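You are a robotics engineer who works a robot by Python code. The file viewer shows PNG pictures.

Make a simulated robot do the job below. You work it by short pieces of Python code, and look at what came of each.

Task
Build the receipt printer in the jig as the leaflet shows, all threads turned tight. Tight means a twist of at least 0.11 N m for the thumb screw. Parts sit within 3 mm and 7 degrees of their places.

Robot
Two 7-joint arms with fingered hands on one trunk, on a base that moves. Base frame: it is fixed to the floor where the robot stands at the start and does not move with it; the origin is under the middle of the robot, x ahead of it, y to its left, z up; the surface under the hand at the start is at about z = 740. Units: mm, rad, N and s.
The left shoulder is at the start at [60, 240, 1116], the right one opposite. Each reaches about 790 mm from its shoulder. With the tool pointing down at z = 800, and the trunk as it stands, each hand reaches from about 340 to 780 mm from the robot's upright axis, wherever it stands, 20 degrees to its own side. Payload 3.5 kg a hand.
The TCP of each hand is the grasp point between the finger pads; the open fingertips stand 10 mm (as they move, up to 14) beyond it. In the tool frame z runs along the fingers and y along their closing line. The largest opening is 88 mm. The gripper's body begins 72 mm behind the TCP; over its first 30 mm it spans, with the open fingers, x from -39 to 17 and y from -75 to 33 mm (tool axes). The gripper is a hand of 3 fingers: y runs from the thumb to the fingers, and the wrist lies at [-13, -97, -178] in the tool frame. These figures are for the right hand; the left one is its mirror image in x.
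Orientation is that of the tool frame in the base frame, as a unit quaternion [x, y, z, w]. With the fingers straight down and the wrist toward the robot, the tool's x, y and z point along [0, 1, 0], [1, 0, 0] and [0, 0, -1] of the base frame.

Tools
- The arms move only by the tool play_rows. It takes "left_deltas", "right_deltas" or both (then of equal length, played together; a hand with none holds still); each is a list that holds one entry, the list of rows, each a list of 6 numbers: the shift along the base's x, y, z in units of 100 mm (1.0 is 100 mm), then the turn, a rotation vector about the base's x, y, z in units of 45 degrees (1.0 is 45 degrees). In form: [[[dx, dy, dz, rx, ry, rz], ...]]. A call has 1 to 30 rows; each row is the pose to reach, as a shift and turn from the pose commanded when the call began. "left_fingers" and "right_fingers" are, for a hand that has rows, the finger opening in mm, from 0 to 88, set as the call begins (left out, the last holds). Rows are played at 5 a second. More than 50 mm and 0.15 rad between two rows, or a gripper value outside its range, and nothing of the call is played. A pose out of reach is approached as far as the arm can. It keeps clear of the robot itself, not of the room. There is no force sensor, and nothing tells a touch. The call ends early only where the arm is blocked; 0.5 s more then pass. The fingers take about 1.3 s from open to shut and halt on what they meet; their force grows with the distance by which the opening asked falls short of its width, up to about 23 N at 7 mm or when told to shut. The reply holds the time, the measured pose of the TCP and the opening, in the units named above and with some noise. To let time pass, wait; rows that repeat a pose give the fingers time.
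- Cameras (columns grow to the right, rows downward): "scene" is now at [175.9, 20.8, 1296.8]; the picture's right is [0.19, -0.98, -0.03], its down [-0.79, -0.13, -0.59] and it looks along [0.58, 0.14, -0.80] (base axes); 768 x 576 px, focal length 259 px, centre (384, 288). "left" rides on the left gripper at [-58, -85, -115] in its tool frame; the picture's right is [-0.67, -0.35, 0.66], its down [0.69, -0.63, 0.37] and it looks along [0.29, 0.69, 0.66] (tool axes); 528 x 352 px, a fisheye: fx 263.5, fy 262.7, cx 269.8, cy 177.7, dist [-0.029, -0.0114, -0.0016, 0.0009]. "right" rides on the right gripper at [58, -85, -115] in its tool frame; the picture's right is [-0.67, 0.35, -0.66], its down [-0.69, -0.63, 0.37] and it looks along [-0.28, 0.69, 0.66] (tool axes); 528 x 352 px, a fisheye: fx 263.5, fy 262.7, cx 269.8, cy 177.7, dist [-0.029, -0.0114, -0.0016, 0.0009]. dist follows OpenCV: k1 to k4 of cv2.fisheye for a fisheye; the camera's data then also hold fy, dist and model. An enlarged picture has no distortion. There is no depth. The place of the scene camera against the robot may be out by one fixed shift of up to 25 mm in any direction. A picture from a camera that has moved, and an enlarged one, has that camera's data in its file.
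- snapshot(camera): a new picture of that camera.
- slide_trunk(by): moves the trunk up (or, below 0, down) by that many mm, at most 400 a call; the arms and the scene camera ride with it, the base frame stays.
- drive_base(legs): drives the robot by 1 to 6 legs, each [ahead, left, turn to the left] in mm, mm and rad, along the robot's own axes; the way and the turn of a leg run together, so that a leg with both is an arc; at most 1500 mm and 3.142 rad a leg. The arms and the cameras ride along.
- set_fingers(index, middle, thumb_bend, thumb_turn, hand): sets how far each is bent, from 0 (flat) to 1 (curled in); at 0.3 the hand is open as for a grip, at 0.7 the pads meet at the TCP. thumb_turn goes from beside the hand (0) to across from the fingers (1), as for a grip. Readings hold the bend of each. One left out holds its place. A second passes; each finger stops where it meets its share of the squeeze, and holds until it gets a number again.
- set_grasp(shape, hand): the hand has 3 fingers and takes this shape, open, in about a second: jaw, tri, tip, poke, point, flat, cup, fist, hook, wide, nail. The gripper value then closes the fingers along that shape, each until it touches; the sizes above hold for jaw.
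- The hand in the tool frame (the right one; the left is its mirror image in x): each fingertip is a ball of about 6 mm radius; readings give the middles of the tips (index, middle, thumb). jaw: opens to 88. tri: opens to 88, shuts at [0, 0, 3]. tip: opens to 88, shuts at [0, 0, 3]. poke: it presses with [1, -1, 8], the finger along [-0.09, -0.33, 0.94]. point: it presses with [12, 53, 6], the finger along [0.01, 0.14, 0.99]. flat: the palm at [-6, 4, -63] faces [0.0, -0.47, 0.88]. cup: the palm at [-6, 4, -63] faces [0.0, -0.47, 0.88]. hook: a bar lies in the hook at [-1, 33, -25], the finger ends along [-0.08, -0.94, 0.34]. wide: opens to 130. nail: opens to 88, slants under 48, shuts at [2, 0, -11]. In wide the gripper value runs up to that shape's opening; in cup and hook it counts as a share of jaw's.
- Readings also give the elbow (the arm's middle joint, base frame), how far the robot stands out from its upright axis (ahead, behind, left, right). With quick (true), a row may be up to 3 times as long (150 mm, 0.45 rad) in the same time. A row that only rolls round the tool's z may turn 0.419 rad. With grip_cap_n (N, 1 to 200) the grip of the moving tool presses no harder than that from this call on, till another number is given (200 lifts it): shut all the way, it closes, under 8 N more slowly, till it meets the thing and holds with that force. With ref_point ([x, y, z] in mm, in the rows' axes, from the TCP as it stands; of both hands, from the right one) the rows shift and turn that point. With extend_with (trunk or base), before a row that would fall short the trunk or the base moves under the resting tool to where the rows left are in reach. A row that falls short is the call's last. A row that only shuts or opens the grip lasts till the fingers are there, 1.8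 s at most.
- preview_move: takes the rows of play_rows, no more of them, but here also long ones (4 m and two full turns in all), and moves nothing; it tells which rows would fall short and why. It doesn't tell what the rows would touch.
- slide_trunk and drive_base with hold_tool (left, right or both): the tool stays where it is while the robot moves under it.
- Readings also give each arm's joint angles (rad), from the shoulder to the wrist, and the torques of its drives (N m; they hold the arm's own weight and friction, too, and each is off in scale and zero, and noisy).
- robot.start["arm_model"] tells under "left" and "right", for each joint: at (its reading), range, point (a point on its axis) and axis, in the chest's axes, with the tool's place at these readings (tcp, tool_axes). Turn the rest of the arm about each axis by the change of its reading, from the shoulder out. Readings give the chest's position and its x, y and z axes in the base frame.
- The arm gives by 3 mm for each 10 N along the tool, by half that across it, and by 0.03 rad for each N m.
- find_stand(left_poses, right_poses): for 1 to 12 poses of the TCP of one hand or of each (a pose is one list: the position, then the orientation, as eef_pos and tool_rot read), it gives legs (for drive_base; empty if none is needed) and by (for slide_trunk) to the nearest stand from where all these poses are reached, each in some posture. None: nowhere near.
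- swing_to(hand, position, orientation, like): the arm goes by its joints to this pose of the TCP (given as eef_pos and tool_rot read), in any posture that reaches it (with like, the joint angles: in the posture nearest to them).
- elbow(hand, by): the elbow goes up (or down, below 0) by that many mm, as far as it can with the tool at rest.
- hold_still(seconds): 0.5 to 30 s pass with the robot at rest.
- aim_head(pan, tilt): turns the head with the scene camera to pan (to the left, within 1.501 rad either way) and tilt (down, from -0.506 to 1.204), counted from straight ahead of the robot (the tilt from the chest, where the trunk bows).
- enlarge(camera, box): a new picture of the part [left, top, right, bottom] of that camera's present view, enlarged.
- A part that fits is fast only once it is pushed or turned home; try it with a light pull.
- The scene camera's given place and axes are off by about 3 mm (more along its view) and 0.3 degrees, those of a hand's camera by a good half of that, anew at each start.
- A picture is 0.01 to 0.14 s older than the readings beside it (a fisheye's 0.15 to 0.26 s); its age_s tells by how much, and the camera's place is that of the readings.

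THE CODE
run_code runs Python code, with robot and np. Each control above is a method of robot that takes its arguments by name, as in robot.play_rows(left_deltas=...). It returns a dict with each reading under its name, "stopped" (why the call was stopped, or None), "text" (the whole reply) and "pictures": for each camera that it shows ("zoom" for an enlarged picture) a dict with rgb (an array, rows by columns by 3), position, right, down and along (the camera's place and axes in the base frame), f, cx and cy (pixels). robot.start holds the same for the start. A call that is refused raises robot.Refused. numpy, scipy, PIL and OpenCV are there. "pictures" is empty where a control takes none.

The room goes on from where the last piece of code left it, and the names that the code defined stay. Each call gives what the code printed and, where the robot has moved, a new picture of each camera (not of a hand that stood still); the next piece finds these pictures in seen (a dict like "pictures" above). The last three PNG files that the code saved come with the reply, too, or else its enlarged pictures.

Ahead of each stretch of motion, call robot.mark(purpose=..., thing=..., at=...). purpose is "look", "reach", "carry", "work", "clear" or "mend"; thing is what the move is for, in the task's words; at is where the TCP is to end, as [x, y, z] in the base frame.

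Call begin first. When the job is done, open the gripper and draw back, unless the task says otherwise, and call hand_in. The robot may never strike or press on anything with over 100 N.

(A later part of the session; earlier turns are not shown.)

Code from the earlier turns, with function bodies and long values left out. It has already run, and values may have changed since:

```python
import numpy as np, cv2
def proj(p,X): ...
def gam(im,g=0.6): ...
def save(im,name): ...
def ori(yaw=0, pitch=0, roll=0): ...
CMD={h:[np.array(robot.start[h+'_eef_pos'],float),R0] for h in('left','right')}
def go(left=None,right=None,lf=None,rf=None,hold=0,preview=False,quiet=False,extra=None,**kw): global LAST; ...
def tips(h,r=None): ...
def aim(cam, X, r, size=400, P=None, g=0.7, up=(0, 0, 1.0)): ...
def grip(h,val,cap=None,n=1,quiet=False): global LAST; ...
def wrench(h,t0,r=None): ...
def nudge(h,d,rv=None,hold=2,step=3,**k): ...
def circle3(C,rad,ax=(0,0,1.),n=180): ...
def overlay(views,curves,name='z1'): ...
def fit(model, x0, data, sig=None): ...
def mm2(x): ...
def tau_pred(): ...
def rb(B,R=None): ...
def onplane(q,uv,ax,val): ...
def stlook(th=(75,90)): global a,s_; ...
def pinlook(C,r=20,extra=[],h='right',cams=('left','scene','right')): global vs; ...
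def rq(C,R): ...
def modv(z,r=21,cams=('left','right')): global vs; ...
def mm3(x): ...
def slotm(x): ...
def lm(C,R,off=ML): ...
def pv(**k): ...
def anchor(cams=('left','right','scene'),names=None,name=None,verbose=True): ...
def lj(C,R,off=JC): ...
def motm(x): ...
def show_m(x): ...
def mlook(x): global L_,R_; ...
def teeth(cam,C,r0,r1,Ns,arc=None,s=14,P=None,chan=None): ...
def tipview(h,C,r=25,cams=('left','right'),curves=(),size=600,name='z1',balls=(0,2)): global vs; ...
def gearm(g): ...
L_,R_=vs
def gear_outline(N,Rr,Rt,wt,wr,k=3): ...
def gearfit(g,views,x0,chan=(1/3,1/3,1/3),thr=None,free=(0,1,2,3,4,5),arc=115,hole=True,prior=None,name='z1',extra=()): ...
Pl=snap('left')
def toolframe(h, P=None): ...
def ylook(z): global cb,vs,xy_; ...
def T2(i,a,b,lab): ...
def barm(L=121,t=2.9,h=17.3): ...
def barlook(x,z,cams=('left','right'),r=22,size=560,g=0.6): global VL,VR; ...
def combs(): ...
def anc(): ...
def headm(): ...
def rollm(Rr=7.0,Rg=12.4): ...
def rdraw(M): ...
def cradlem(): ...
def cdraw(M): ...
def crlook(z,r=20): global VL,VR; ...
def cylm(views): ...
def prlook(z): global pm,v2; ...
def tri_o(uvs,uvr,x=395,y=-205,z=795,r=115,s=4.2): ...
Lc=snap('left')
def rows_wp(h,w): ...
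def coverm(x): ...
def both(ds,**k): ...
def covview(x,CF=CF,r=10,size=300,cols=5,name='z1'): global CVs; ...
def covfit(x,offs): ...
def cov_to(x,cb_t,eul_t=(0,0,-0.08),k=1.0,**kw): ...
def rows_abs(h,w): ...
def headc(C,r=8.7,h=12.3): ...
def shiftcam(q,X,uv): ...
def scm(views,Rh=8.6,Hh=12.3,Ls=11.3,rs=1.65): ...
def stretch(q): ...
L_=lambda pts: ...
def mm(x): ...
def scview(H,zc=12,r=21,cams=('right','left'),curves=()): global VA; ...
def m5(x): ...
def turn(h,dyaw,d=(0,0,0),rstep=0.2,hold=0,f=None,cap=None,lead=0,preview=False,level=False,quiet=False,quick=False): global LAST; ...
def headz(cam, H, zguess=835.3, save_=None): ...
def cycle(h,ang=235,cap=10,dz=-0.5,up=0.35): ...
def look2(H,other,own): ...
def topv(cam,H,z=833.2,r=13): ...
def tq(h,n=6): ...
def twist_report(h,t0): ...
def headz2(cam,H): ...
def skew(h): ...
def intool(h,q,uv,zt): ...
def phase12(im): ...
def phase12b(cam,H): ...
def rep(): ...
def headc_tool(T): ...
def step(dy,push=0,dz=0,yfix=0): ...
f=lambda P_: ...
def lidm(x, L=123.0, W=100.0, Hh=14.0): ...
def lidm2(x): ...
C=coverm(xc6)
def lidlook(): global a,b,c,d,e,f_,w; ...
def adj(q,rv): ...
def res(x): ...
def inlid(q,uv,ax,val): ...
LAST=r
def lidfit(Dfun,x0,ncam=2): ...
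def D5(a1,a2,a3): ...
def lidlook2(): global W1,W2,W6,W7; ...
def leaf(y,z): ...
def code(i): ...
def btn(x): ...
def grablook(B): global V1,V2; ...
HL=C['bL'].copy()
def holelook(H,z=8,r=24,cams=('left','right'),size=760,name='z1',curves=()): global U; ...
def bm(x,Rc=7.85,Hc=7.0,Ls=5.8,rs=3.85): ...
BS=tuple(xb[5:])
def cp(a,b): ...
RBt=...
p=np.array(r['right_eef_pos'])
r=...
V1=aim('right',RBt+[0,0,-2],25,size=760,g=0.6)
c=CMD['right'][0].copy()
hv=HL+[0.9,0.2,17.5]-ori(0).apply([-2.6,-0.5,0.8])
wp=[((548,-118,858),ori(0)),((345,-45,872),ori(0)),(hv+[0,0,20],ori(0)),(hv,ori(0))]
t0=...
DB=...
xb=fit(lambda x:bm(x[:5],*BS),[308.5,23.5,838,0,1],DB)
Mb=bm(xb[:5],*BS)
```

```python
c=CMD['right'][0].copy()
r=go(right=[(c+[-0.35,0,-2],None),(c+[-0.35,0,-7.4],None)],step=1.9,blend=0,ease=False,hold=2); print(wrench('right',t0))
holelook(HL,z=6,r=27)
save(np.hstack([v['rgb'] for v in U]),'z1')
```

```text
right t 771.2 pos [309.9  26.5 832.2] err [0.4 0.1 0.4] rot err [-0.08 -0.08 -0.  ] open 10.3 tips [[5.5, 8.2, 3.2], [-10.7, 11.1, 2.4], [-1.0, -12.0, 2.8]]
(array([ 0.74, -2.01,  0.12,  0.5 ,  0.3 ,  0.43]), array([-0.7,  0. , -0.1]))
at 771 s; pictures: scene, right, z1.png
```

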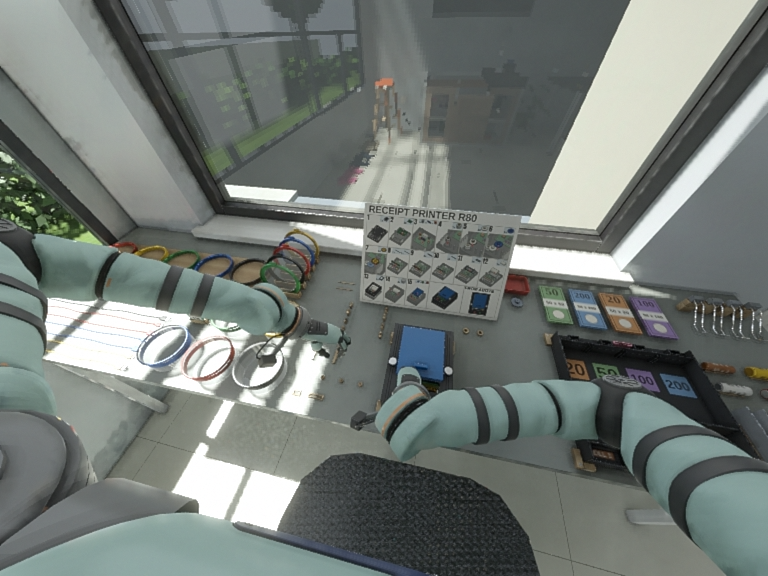

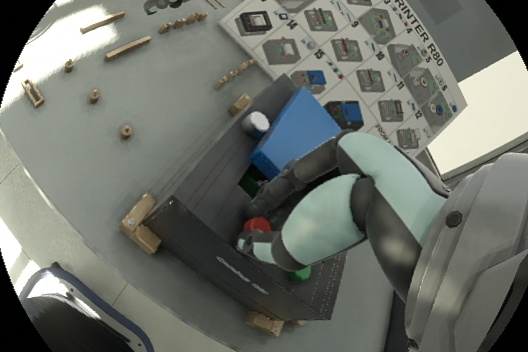

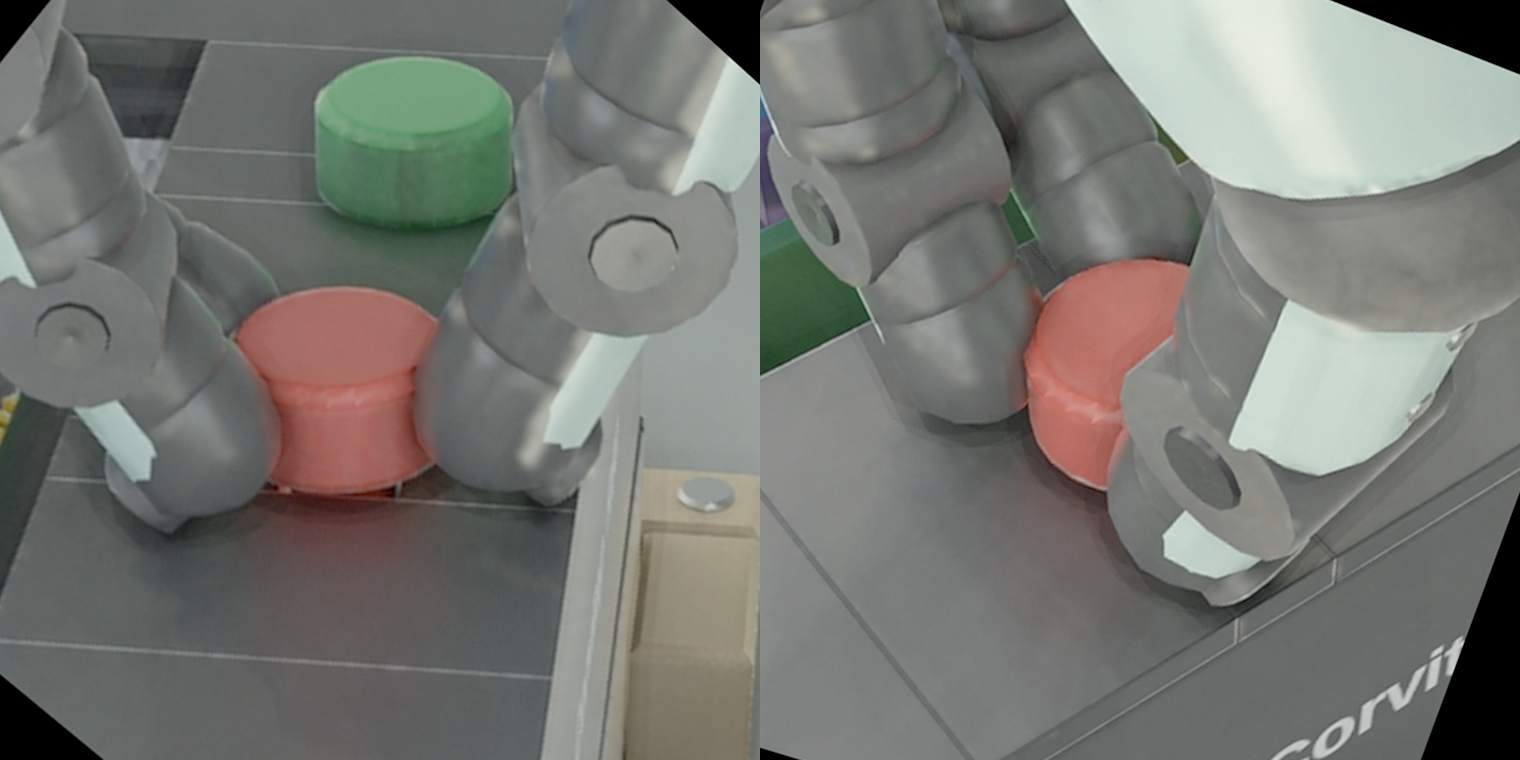

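```python
c=CMD['right'][0].copy()
robot.mark(purpose='clear',thing='red button',at=[float(v) for v in c+[0,0,13]])
r=go(right=[(c+[-0.2,0,0.2],None)],n=1,ease=False,hold=2,rf=19)
robot.mark(purpose='work',thing='red button',at=[326,23.2,839])
r=go(right=[(c+[-0.6,0,2],None),(c+[-0.6,0,13.5],None),((325.8,23.2,845),None),((325.8,23.2,843),None)],step=7,blend=2,hold=2)
t0=r['right_joint torques']
holelook(HL,z=8,r=27)
save(np.hstack([v['rgb'] for v in U]),'z1'); U0=U[0]['rgb'].copy()
```

```text
right t 772.9 pos [307.4  26.2 832.9] err [-1.9 -0.2  0.9] rot err [ 0.   -0.16  0.  ] open 16.9 tips [[5.1, 12.9, 3.8], [-9.9, 14.1, 3.5], [0.2, -15.6, 2.6]]
right t 774.7 pos [325.   24.1 842.1] err [-0.8  0.9 -0.9] rot err [-0.08 -0.08 -0.  ] open 20.4 tips [[4.7, 14.9, 2.5], [-9.8, 14.8, 3.3], [-0.6, -16.2, 2.8]]
at 775 s; pictures: scene, right, z1.png
```

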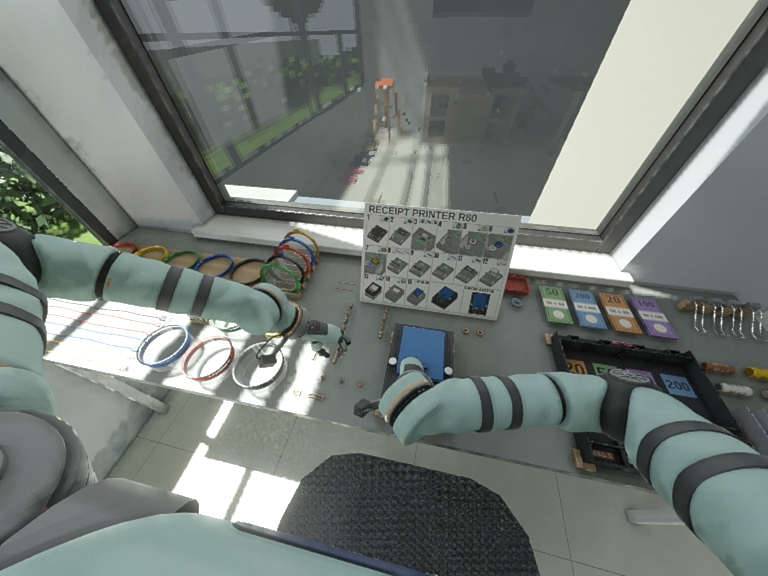

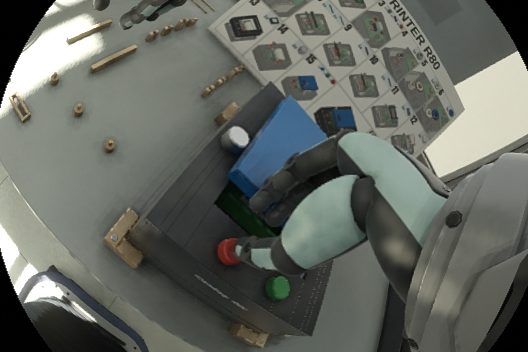

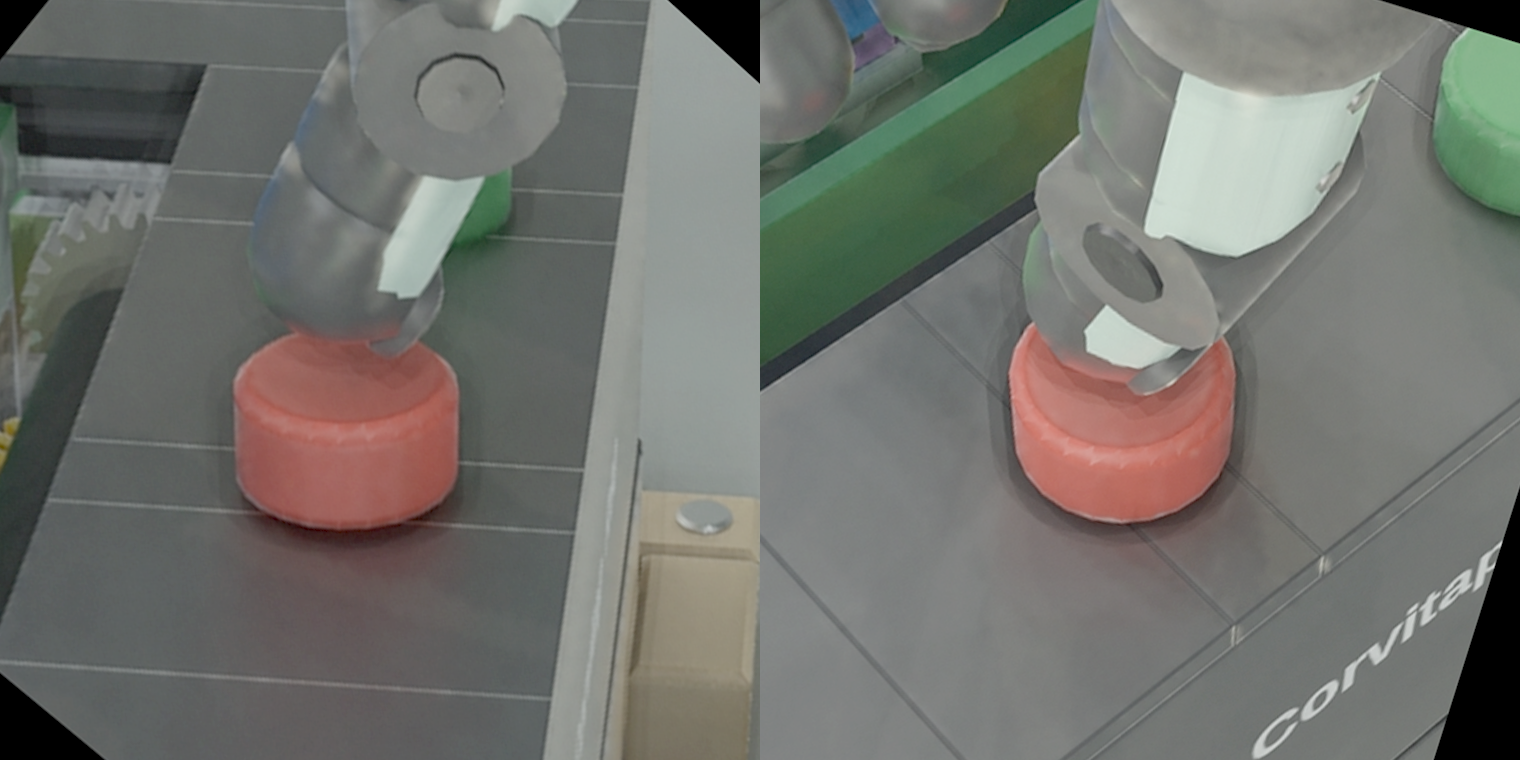

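```python
c=CMD['right'][0].copy()
r=go(right=[(c+[2.0,-0.2,-1.5],None),(c+[2.8,-0.3,-9.6],None)],step=2.3,blend=0,ease=False,hold=1); print(wrench('right',t0))
holelook(HL,z=8,r=27)
save(np.hstack([U0,U[0]['rgb']]),'z1')
```

```text
right t 776.0 pos [327.2  25.  838.2] err [-1.4  2.1  4.8] rot err [0.24 0.41 0.16] open 21.3 tips [[4.7, 14.9, 2.5], [-9.8, 14.8, 3.3], [0.4, -16.6, 2.1]]
(array([-4.32,  1.34, 17.98, -0.28, -0.01, -0.14]), array([-4.3, -0. , 18.1]))
at 776 s; pictures: scene, right, z1.png
```

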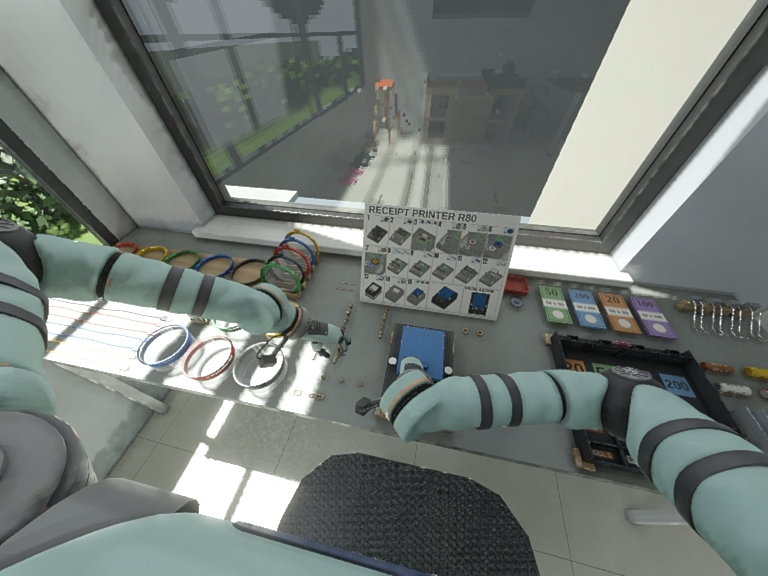

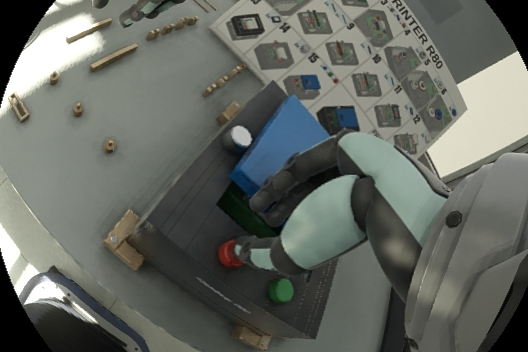

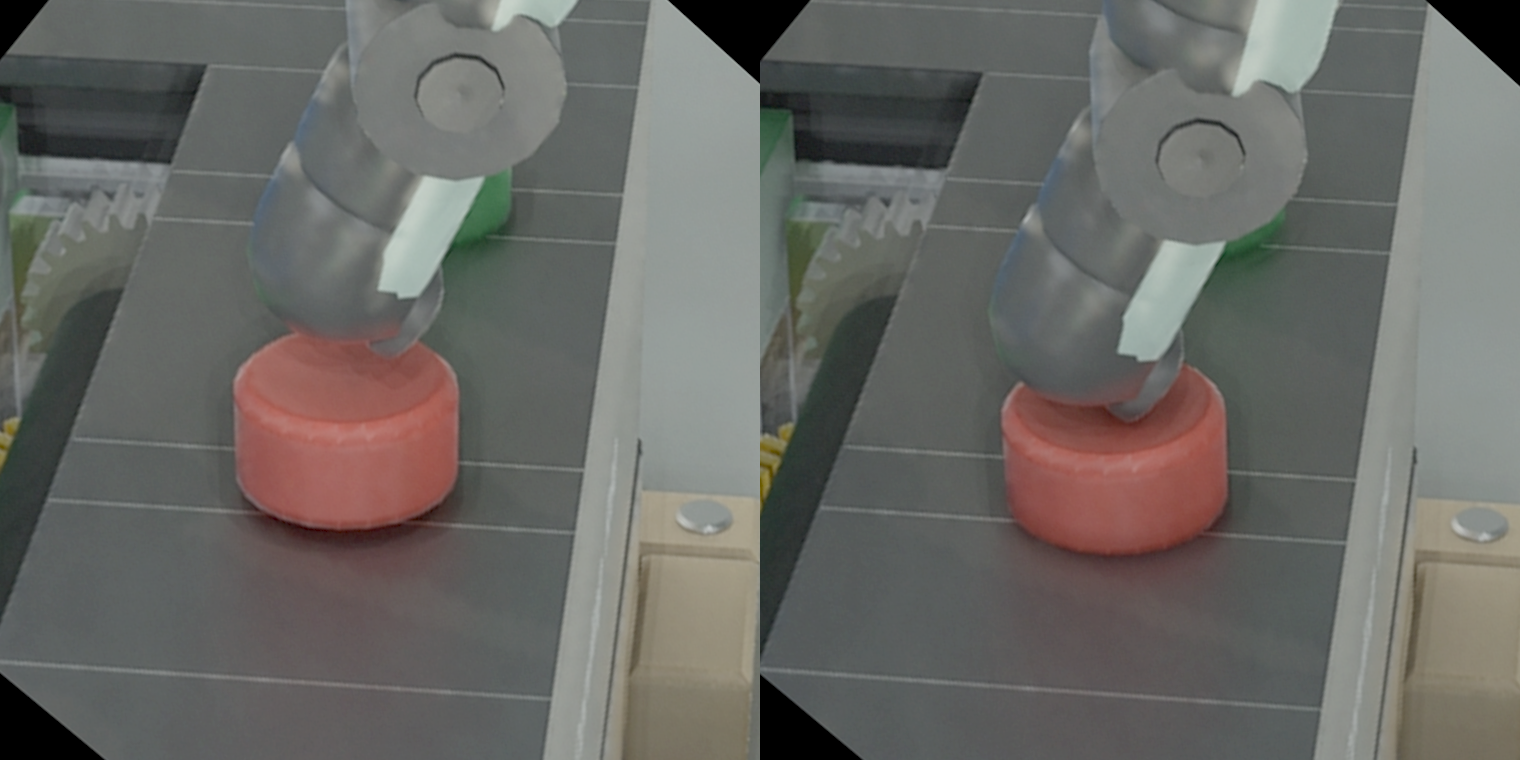

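```python
robot.mark(purpose='work',thing='red button',at=[309.3,26,832])
r=go(right=[((326.6,23.0,843.5),None),((309.3,25.6,843.5),None),((309.3,25.6,831.6),None)],step=8,blend=2,hold=1)
r=grip('right',0,cap=5,n=3)
t0=r['right_joint torques']
holelook(HL,z=8,r=27); U0=U[0]['rgb'].copy()
r=nudge('right',[0,0,3.0],step=1.5,hold=1); print(wrench('right',t0))
holelook(HL,z=8,r=27)
save(np.hstack([U0,U[0]['rgb']]),'z1')
```

```text
right t 777.7 pos [309.7  26.6 831.7] err [0.4 1.  0.1] rot err [0.   0.   0.08] open 20.4 tips [[4.7, 14.9, 2.5], [-9.8, 14.8, 3.3], [0.4, -16.6, 2.1]]
right t 779.0 pos [310.2  26.6 832. ] err [0.9 1.  0.4] rot err [0.   0.   0.08] open 10.0 tips [[5.7, 8.9, 2.9], [-8.6, 9.4, 3.4], [0.6, -13.1, 1.7]]
right t 779.8 pos [309.5  26.  833.9] err [ 0.2  0.4 -0.7] rot err [-0.08  0.08  0.08] open 9.7 tips [[4.9, 7.9, 3.3], [-9.7, 9.7, 4.0], [0.6, -13.1, 1.7]]
   torques [10.16, -1.76, 5.91, 3.88, -0.3, 0.09, -0.22]
(array([-0.63, -2.61, -7.41,  0.46, -0.3 ,  0.22]), array([ 0.3, -0.6, -6.7]))
at 780 s; pictures: scene, right, z1.png
```

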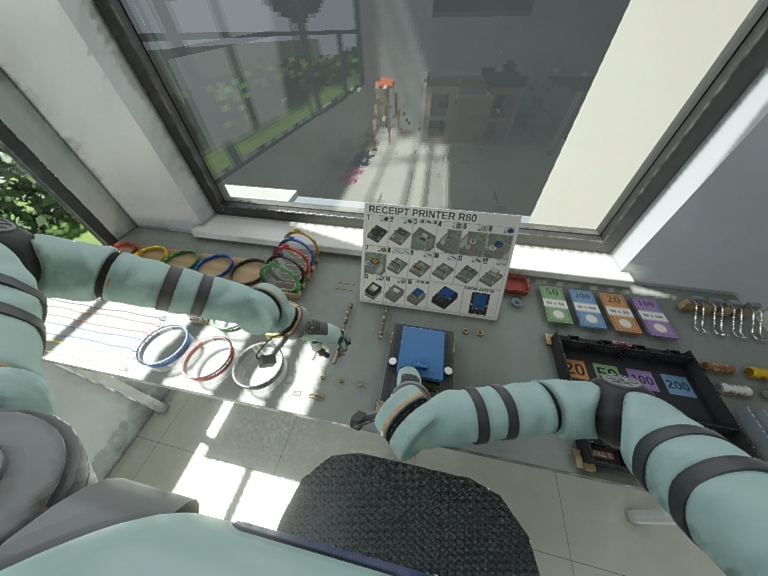

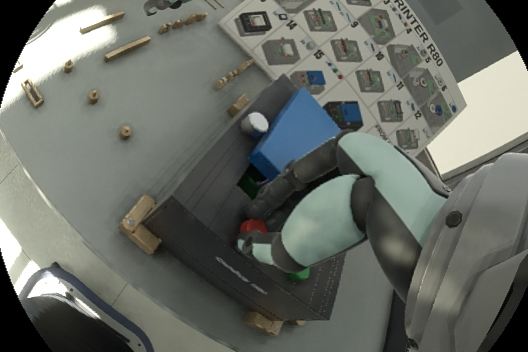

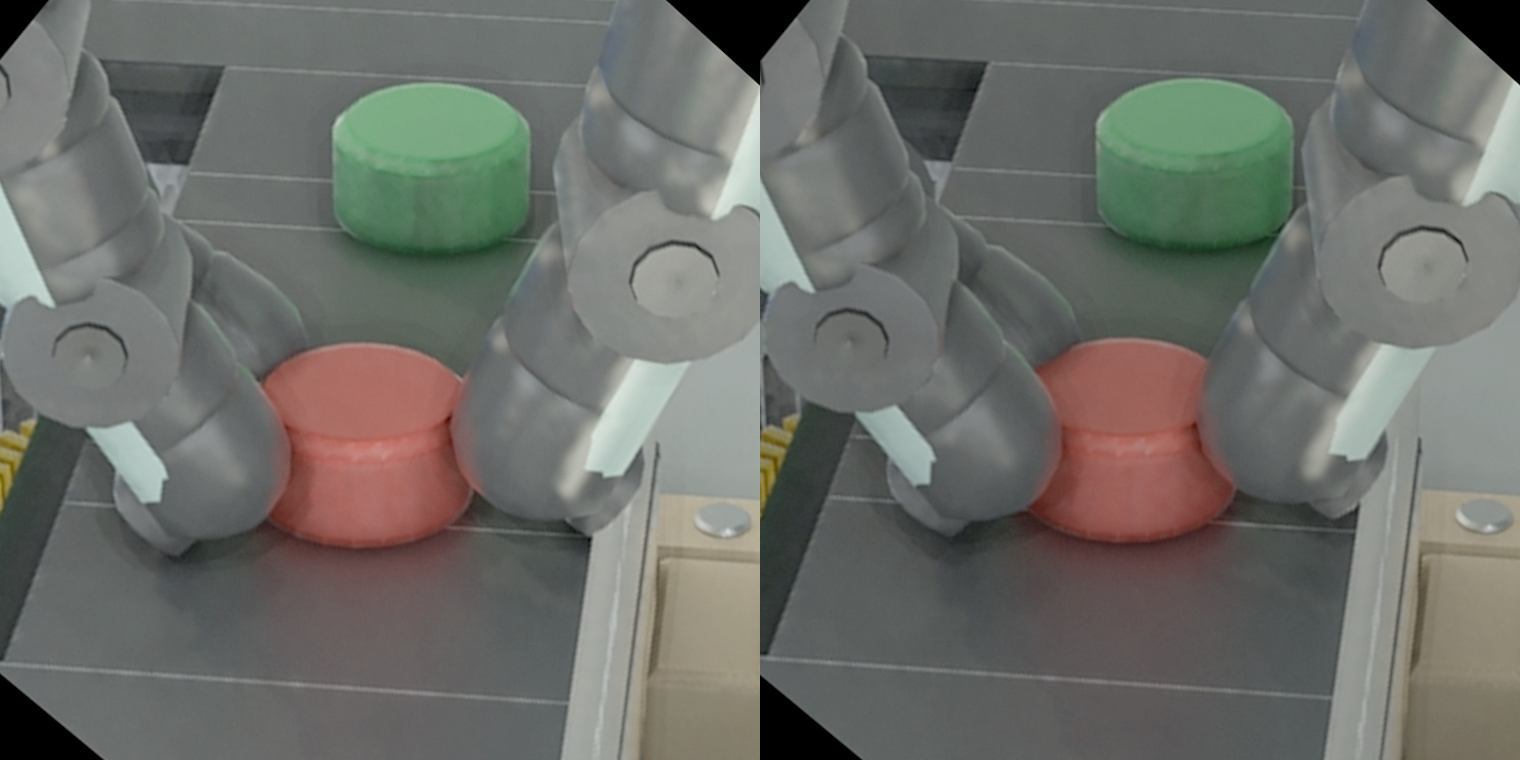

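```python
c=CMD['right'][0].copy()
wp=[(c+[0,0,45],ori(0)),((345,-150,905),ori(25))]
robot.mark(purpose='clear',thing='red button',at=[345,-150,905])
if pv(right=wp,blend=16):
    go(right=[(c+[0,0,-0.6],None)],rf=26,n=1,hold=1,ease=False)
    go(right=wp,blend=16,hold=2)
def ave(cam,X,r,size,g,n=6):
    vs_=[aim(cam,X,r,size=size,g=1.0) for _ in range(n)]; q_=vs_[0]
    q_['rgb']=gam(np.mean([v['rgb'].astype(np.float32) for v in vs_],0).astype(np.uint8),g); return q_
G1=ave('left',[345,-52,798],24,900,0.45)
save(G1['rgb'],'z1')
F1=aim('scene',[392,1.5,822],125,size=1000,g=0.7); save(F1['rgb'],'z2')
```

```text
every row is in reach
right t 781.2 pos [308.4  25.1 834.7] err [-0.9 -0.5  0.7] rot err [0.08 0.08 0.08] open 26.1 tips [[5.7, 17.6, 4.1], [-9.2, 19.4, 3.4], [0.1, -19.7, 2.2]]
right t 783.3 pos [ 345.2 -149.5  905.7] err [0.2 0.5 0.7] rot err [ 0.19 -0.12  0.07] open 26.1 tips [[5.7, 17.6, 4.1], [-9.2, 19.4, 3.4], [0.1, -19.7, 2.2]]
at 783 s; pictures: scene, right, z1.png, z2.png
```

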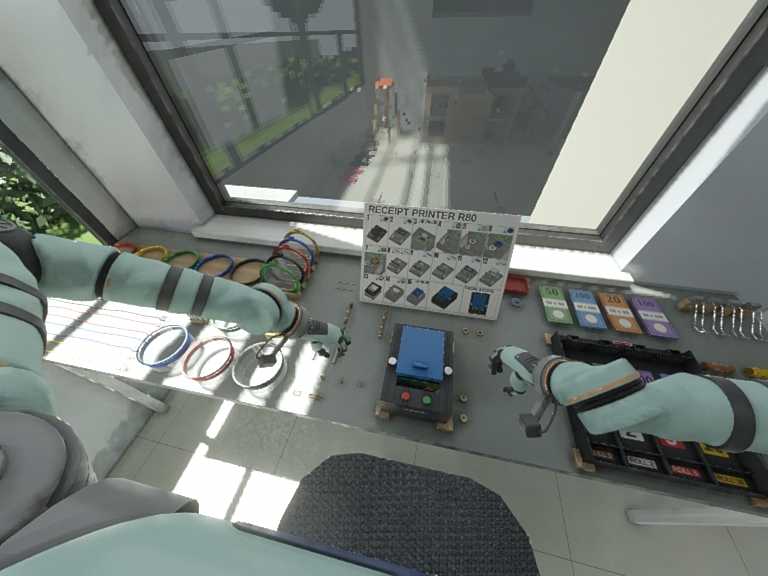

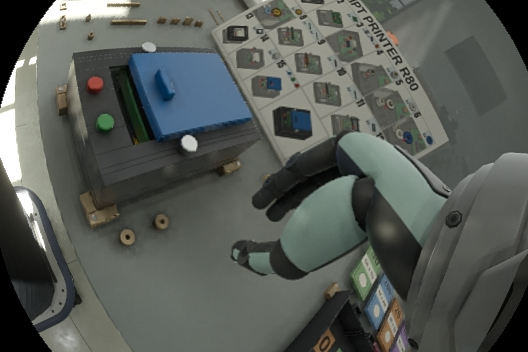

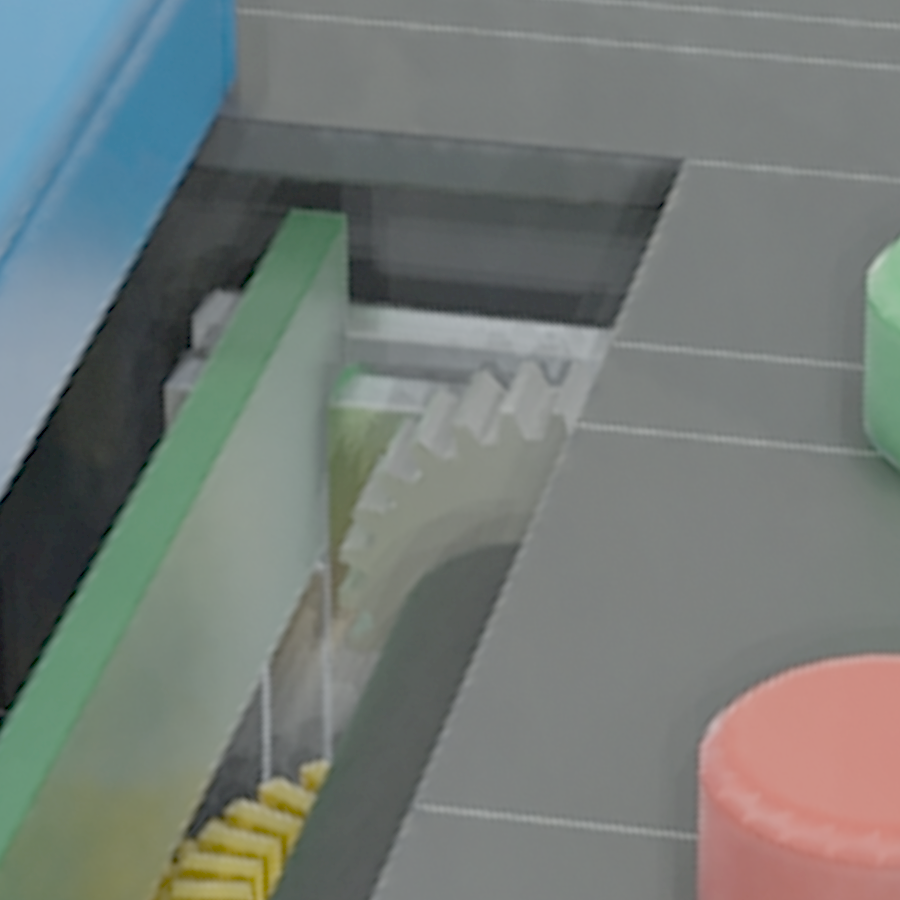

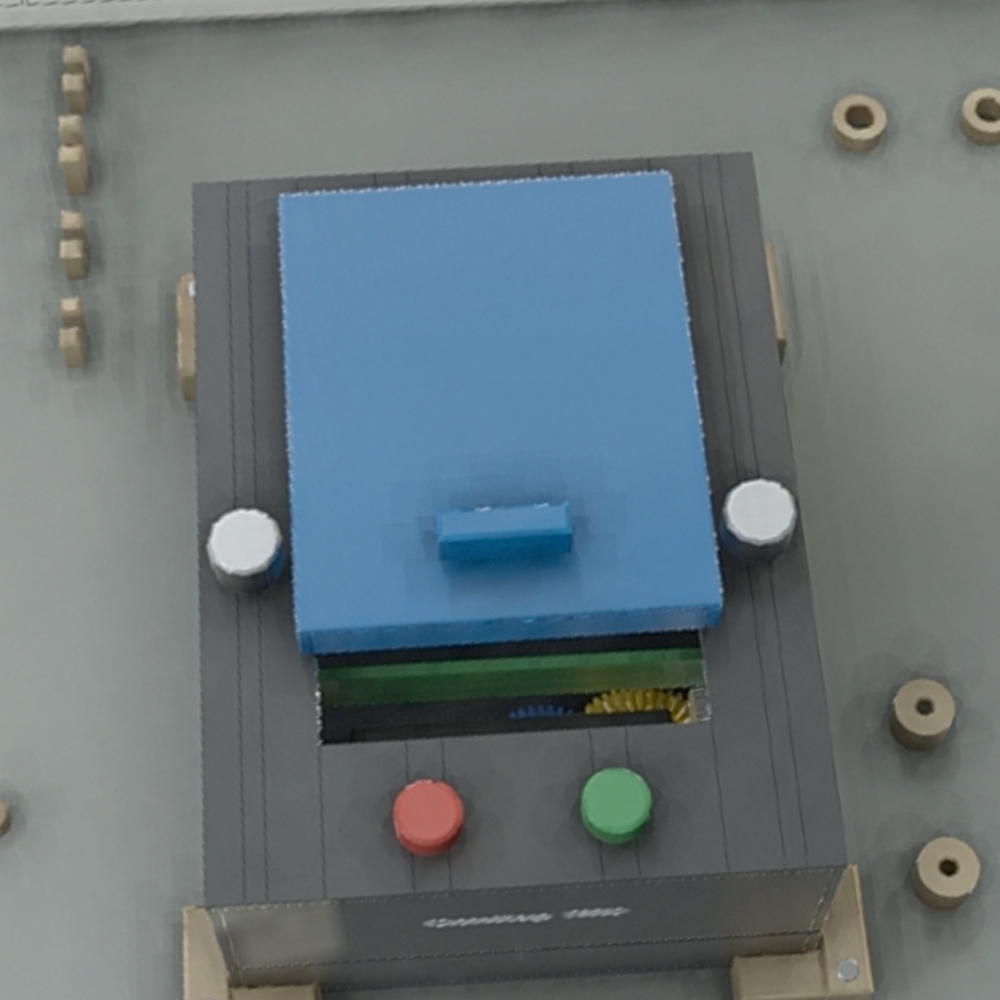

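```python
G=globals(); pool={}
def add(k,v):
    if isinstance(v,dict) and 'rgb' in v and 'position' in v and 'f' in v:
        pool[k]=v
        if isinstance(v.get('src'),dict): add(k+'.src',v['src'])
    elif isinstance(v,(list,tuple)) and 0<len(v)<40:
        for i,u in enumerate(v):
            if isinstance(u,(dict,list,tuple)): add('%s[%d]'%(k,i),u)
    elif isinstance(v,dict) and len(v)<30:
        for kk,u in v.items():
            if isinstance(u,dict): add('%s[%s]'%(k,kk),u)
for k,v in list(G.items()):
    if k not in('G','pool','__builtins__'): add(k,v)
print(len(pool)); cand=[]
for k,v in pool.items():
    for nm,X in(('L',[330,56.7,795]),('R',[330,-53.4,795])):
        try:
            X=np.array(X,float); uv=proj(v,X); D=np.linalg.norm(X-v['position']); h_,w_=v['rgb'].shape[:2]
            if (X-v['position'])@v['along']>0 and 5<uv[0]<w_-5 and 5<uv[1]<h_-5: cand.append((round(v['f']/D,1),k,nm,v['position'].round(0).tolist()))
        except Exception as ex: pass
for c_ in sorted(cand,reverse=True)[:70]: print(c_)
```

```text
261
(np.float64(18.7), 'G1', 'R', [279.0, 256.0, 965.0])
(np.float64(12.6), 'qs[1]', 'L', [276.0, -294.0, 973.0])
(np.float64(12.6), 'qs[0]', 'L', [276.0, -294.0, 973.0])
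(np.float64(12.4), 'w', 'L', [278.0, 256.0, 966.0])
(np.float64(12.0), 'qr', 'R', [276.0, -294.0, 973.0])
(np.float64(11.2), 'A1', 'L', [280.0, 257.0, 966.0])
(np.float64(10.7), 'U[0]', 'R', [279.0, 257.0, 965.0])
(np.float64(10.7), 'DB[3][0]', 'R', [278.0, 256.0, 965.0])
(np.float64(10.7), 'DB[2][0]', 'R', [278.0, 256.0, 965.0])
(np.float64(10.7), 'DB[1][0]', 'R', [278.0, 256.0, 965.0])
(np.float64(10.7), 'DB[0][0]', 'R', [278.0, 256.0, 965.0])
(np.float64(8.4), 'A1', 'R', [280.0, 257.0, 966.0])
(np.float64(8.2), 'CVs[2].src', 'R', [329.0, 148.0, 927.0])
(np.float64(8.0), 'CVs[7].src', 'L', [326.0, -150.0, 928.0])
(np.float64(7.4), 'W1', 'L', [281.0, 256.0, 966.0])
(np.float64(7.1), 'v.src', 'L', [278.0, 257.0, 967.0])
(np.float64(6.9), 'U[1].src', 'L', [222.0, 87.0, 951.0])
(np.float64(6.8), 'DB[6][0].src', 'L', [222.0, 86.0, 957.0])
(np.float64(6.8), 'DB[5][0].src', 'L', [222.0, 86.0, 957.0])
(np.float64(6.8), 'DB[4][0].src', 'L', [222.0, 86.0, 957.0])
(np.float64(6.5), 'CVs[13].src', 'R', [113.0, 20.0, 1390.0])
(np.float64(6.5), 'CVs[12].src', 'L', [113.0, 20.0, 1390.0])
(np.float64(6.4), 'W5', 'L', [112.0, 21.0, 1391.0])
(np.float64(6.3), 'W5', 'R', [112.0, 21.0, 1391.0])
(np.float64(6.2), 'W3', 'L', [272.0, 56.0, 973.0])
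(np.float64(6.1), 'w.src', 'L', [279.0, 257.0, 965.0])
(np.float64(5.9), 'W7', 'L', [280.0, 257.0, 966.0])
(np.float64(5.7), 'vl', 'L', [279.0, 256.0, 967.0])
(np.float64(5.6), 'W1', 'R', [281.0, 256.0, 966.0])
(np.float64(5.6), 'U[1].src', 'R', [222.0, 87.0, 951.0])
(np.float64(5.6), 'DB[6][0].src', 'R', [222.0, 86.0, 957.0])
(np.float64(5.6), 'DB[5][0].src', 'R', [222.0, 86.0, 957.0])
(np.float64(5.6), 'DB[4][0].src', 'R', [222.0, 86.0, 957.0])
(np.float64(5.5), 'W6.src', 'R', [281.0, 256.0, 966.0])
(np.float64(5.5), 'G1.src', 'R', [279.0, 256.0, 965.0])
(np.float64(5.3), 's2', 'L', [268.0, 59.0, 951.0])
(np.float64(5.3), 'W3', 'R', [272.0, 56.0, 973.0])
(np.float64(5.3), 'W1.src', 'L', [281.0, 256.0, 966.0])
(np.float64(5.3), 'A1.src', 'L', [280.0, 257.0, 966.0])
(np.float64(5.2), 'VA[1]', 'L', [277.0, 256.0, 965.0])
(np.float64(4.8), 'R_.src', 'R', [363.0, -235.0, 968.0])
(np.float64(4.4), 's2', 'R', [268.0, 59.0, 951.0])
(np.float64(4.4), 'W7', 'R', [280.0, 257.0, 966.0])
(np.float64(4.4), 'U[0].src', 'R', [279.0, 257.0, 965.0])
(np.float64(4.4), 'Sv', 'R', [112.0, 21.0, 1391.0])
(np.float64(4.3), 'vl', 'R', [279.0, 256.0, 967.0])
(np.float64(4.3), 'DB[3][0].src', 'R', [280.0, 257.0, 964.0])
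(np.float64(4.3), 'DB[2][0].src', 'R', [280.0, 257.0, 964.0])
(np.float64(4.3), 'DB[1][0].src', 'R', [280.0, 257.0, 964.0])
(np.float64(4.3), 'DB[0][0].src', 'R', [280.0, 257.0, 964.0])
(np.float64(4.1), 'VA[0]', 'R', [272.0, 60.0, 970.0])
(np.float64(4.0), 'vr', 'R', [272.0, 56.0, 973.0])
(np.float64(4.0), 'W1.src', 'R', [281.0, 256.0, 966.0])
(np.float64(4.0), 'VB[1]', 'L', [279.0, 256.0, 966.0])
(np.float64(4.0), 'F1', 'R', [112.0, 20.0, 1390.0])
(np.float64(4.0), 'F1', 'L', [112.0, 20.0, 1390.0])
(np.float64(4.0), 'A1.src', 'R', [280.0, 257.0, 966.0])
(np.float64(3.9), 'VA[1]', 'R', [277.0, 256.0, 965.0])
(np.float64(3.8), 'qr.src', 'R', [276.0, -294.0, 973.0])
(np.float64(3.6), 'qs[1].src', 'L', [276.0, -294.0, 973.0])
(np.float64(3.6), 'qs[0].src', 'L', [276.0, -294.0, 973.0])
(np.float64(3.5), 'W9', 'L', [113.0, 21.0, 1390.0])
(np.float64(3.5), 'R_.src', 'L', [363.0, -235.0, 968.0])
(np.float64(3.4), 'vs', 'R', [112.0, 21.0, 1391.0])
(np.float64(3.4), 'vs', 'L', [112.0, 21.0, 1391.0])
(np.float64(3.4), 'W9', 'R', [113.0, 21.0, 1390.0])
(np.float64(3.4), 'VB[0]', 'R', [113.0, 20.0, 1388.0])
(np.float64(3.4), 'VB[0]', 'L', [113.0, 20.0, 1388.0])
(np.float64(3.0), 'VB[1]', 'R', [279.0, 256.0, 966.0])
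(np.float64(2.7), 'W5.src', 'R', [112.0, 21.0, 1391.0])
at 783 s; pictures: none, as the robot has not moved
```

```python
def reaim(p,X,r,size=700,g=0.6):
    X=np.asarray(X,float); o=p['position']; v=X-o; D=np.linalg.norm(v); v/=D
    a=np.cross(v,[0,0,1.]); a/=np.linalg.norm(a); b=np.cross(v,a); f=size/2/r*D
    q=dict(position=o.copy(),right=a,down=b,along=v,f=f,cx=(size-1)/2,cy=(size-1)/2)
    k=(np.arange(size)-(size-1)/2)/f; W=o+100*(v+k[None,:,None]*a+k[:,None,None]*b); uv=proj(p,W).astype(np.float32)
    q['rgb']=gam(cv2.remap(p['rgb'],uv[...,0],uv[...,1],cv2.INTER_CUBIC),g); return q
S_L=reaim(R_['src'],[332,58,797],30,780); S_R=reaim(R_['src'],[332,-56,797],30,780)
save(np.hstack([S_L['rgb'],S_R['rgb']]),'z1')
for c_ in sorted(cand,reverse=True)[70:]: print(c_,end=' ')
```

```text
(np.float64(2.7), 'W5.src', 'L', [112.0, 21.0, 1391.0]) (np.float64(2.6), 'vr.src', 'R', [272.0, 56.0, 973.0]) (np.float64(2.6), 's2.src', 'L', [268.0, 59.0, 951.0]) (np.float64(2.6), 'VA[0].src', 'L', [272.0, 60.0, 970.0]) (np.float64(2.4), 'vl.src', 'L', [280.0, 257.0, 966.0]) (np.float64(2.4), 'W3.src', 'L', [272.0, 56.0, 973.0]) (np.float64(2.4), 'VA[1].src', 'L', [280.0, 257.0, 965.0]) (np.float64(2.4), 'S2', 'L', [176.0, 21.0, 1297.0]) (np.float64(2.3), 'S2', 'R', [176.0, 21.0, 1297.0]) (np.float64(2.3), 'Pl', 'R', [288.0, -43.0, 901.0]) (np.float64(2.2), 'Sv.src', 'R', [112.0, 21.0, 1391.0]) (np.float64(2.2), 'Sv.src', 'L', [112.0, 21.0, 1391.0]) (np.float64(2.2), 'Lc', 'R', [351.0, -64.0, 913.0]) (np.float64(2.1), 's2.src', 'R', [268.0, 59.0, 951.0]) (np.float64(2.1), 'W7.src', 'L', [280.0, 257.0, 966.0]) (np.float64(2.1), 'W3.src', 'R', [272.0, 56.0, 973.0]) (np.float64(2.0), 'z2', 'L', [176.0, 21.0, 1297.0]) (np.float64(1.9), 'PL', 'R', [378.0, -48.0, 929.0]) (np.float64(1.8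), 'vs.src', 'R', [112.0, 21.0, 1391.0]) (np.float64(1.8), 'vs.src', 'L', [112.0, 21.0, 1391.0]) (np.float64(1.8), 'vl.src', 'R', [280.0, 257.0, 966.0]) (np.float64(1.8), 'W9.src', 'R', [113.0, 21.0, 1390.0]) (np.float64(1.8), 'W9.src', 'L', [113.0, 21.0, 1390.0]) (np.float64(1.8), 'VB[1].src', 'L', [279.0, 256.0, 966.0]) (np.float64(1.8), 'VA[1].src', 'R', [280.0, 257.0, 965.0]) (np.float64(1.7), 'VB[0].src', 'R', [113.0, 20.0, 1388.0]) (np.float64(1.7), 'VB[0].src', 'L', [113.0, 20.0, 1388.0]) (np.float64(1.7), 'Pl', 'L', [288.0, -43.0, 901.0]) (np.float64(1.6), 'W7.src', 'R', [280.0, 257.0, 966.0]) (np.float64(1.6), 'F1.src', 'R', [112.0, 20.0, 1390.0]) (np.float64(1.6), 'F1.src', 'L', [112.0, 20.0, 1390.0]) (np.float64(1.4), 'z3', 'R', [176.0, 21.0, 1297.0]) (np.float64(1.4), 'z3', 'L', [176.0, 21.0, 1297.0]) (np.float64(1.4), 'VB[1].src', 'R', [279.0, 256.0, 966.0]) (np.float64(1.3), 'Pq', 'L', [438.0, 150.0, 945.0]) (np.float64(1.0), 'v3[1].src', 'R', [351.0, -64.0, 913.0]) (np.float64(1.0), 'seen[right]', 'R', [243.0, -134.0, 1020.0]) (np.float64(1.0), 'seen[left]', 'L', [280.0, 255.0, 966.0]) (np.float64(1.0), 'Rc', 'R', [362.0, -235.0, 968.0]) (np.float64(1.0), 'Pr', 'R', [362.0, -235.0, 968.0]) (np.float64(1.0), 'Pq', 'R', [438.0, 150.0, 945.0]) (np.float64(1.0), 'PR', 'R', [369.0, -235.0, 991.0]) (np.float64(1.0), 'PP[right]', 'R', [372.0, -231.0, 988.0]) (np.float64(0.9), 'seen[right]', 'L', [243.0, -134.0, 1020.0]) (np.float64(0.8), 'PP[right]', 'L', [372.0, -231.0, 988.0]) (np.float64(0.7), 'v3[1].src', 'L', [351.0, -64.0, 913.0]) (np.float64(0.7), 'seen[left]', 'R', [280.0, 255.0, 966.0]) (np.float64(0.7), 'PR', 'L', [369.0, -235.0, 991.0]) (np.float64(0.4), 'seen[scene]', 'R', [132.0, 19.0, 1392.0]) (np.float64(0.4), 'seen[scene]', 'L', [132.0, 19.0, 1392.0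]) (np.float64(0.4), 'Ps', 'R', [112.0, 19.0, 1391.0]) (np.float64(0.4), 'Ps', 'L', [112.0, 19.0, 1391.0]) (np.float64(0.4), 'PS', 'R', [114.0, 17.0, 1392.0]) (np.float64(0.4), 'PS', 'L', [114.0, 17.0, 1392.0]) (np.float64(0.4), 'PP[scene]', 'R', [114.0, 22.0, 1393.0]) (np.float64(0.4), 'PP[scene]', 'L', [114.0, 22.0, 1393.0]) (np.float64(0.4), 'P', 'R', [112.0, 19.0, 1390.0]) (np.float64(0.4), 'P', 'L', [112.0, 19.0, 1390.0])
at 783 s; pictures: z1.png
```

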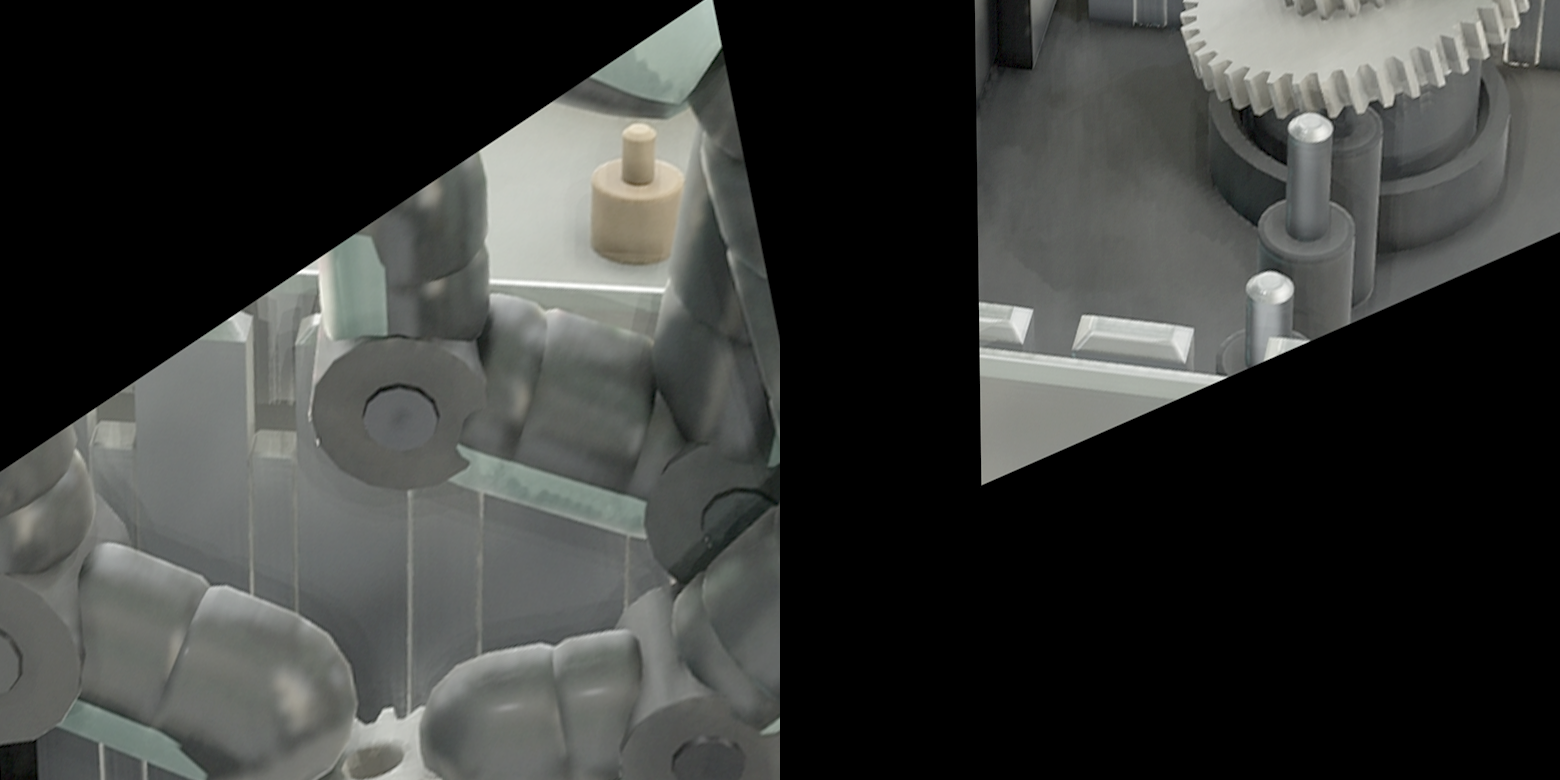

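```python
print('slot2 bottom',[onplane(S_L,u,1,56.7).round(1) for u in[(252,457),(296,460)]],'slot1',[onplane(S_L,u,1,56.7).round(1) for u in[(93,447),(133,449)]],'comb top',onplane(S_L,(245,338),1,56.7).round(1))
print('slot3 seams',[onplane(S_L,u,1,56.7).round(1) for u in[(410,490),(482,492)]])
shiftcam(G1,C['wFR'],(683,158))
print('bar bottom',onplane(G1,(322,563),1,-53.4).round(1),'bar top',onplane(G1,(346,214),1,-58.9).round(1))
def gm(x): return dict(g=circle3([x[0],-43.8,x[1]],x[2],[0,1,0]),r=circle3([x[0],-37.7,x[1]],6.9,[0,1,0]))
xg_=fit(gm,[336.5,797,11.2],[(G1,'g',[(343,556),(357,500),(385,460),(418,425),(462,405),(506,400),(341,610)]),(G1,'r',[(520,544),(470,547),(430,570)])])
a_=reaim(Pl,[332,58,797],34,500); b_=reaim(Pl,[332,-54,797],34,500); c_=reaim(Lc,[332,-54,797],34,500)
save(np.hstack([a_['rgb'],b_['rgb'],c_['rgb']]),'z1')
overlay([G1],[(v,(255,0,0)) for v in gm(xg_).values()],'z2')
```

```text
slot2 bottom [array([321.4,  56.7, 791.1]), array([324.9,  56.7, 791. ])] slot1 [array([308.9,  56.7, 791.2]), array([312.1,  56.7, 791.2])] comb top [321.   56.7 801.6]
slot3 seams [array([333.7,  56.7, 788.8]), array([339.3,  56.7, 789. ])]
cam shift [-2.06  0.97]
bar bottom [350.3 -53.4 790.8] bar top [350.  -58.9 809.2]
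fit [335.33 795.62  11.76] res px [-4. -1. -1.  5.  4. -1.  1. -7. -0.  3.]
at 783 s; pictures: z1.png, z2.png
```

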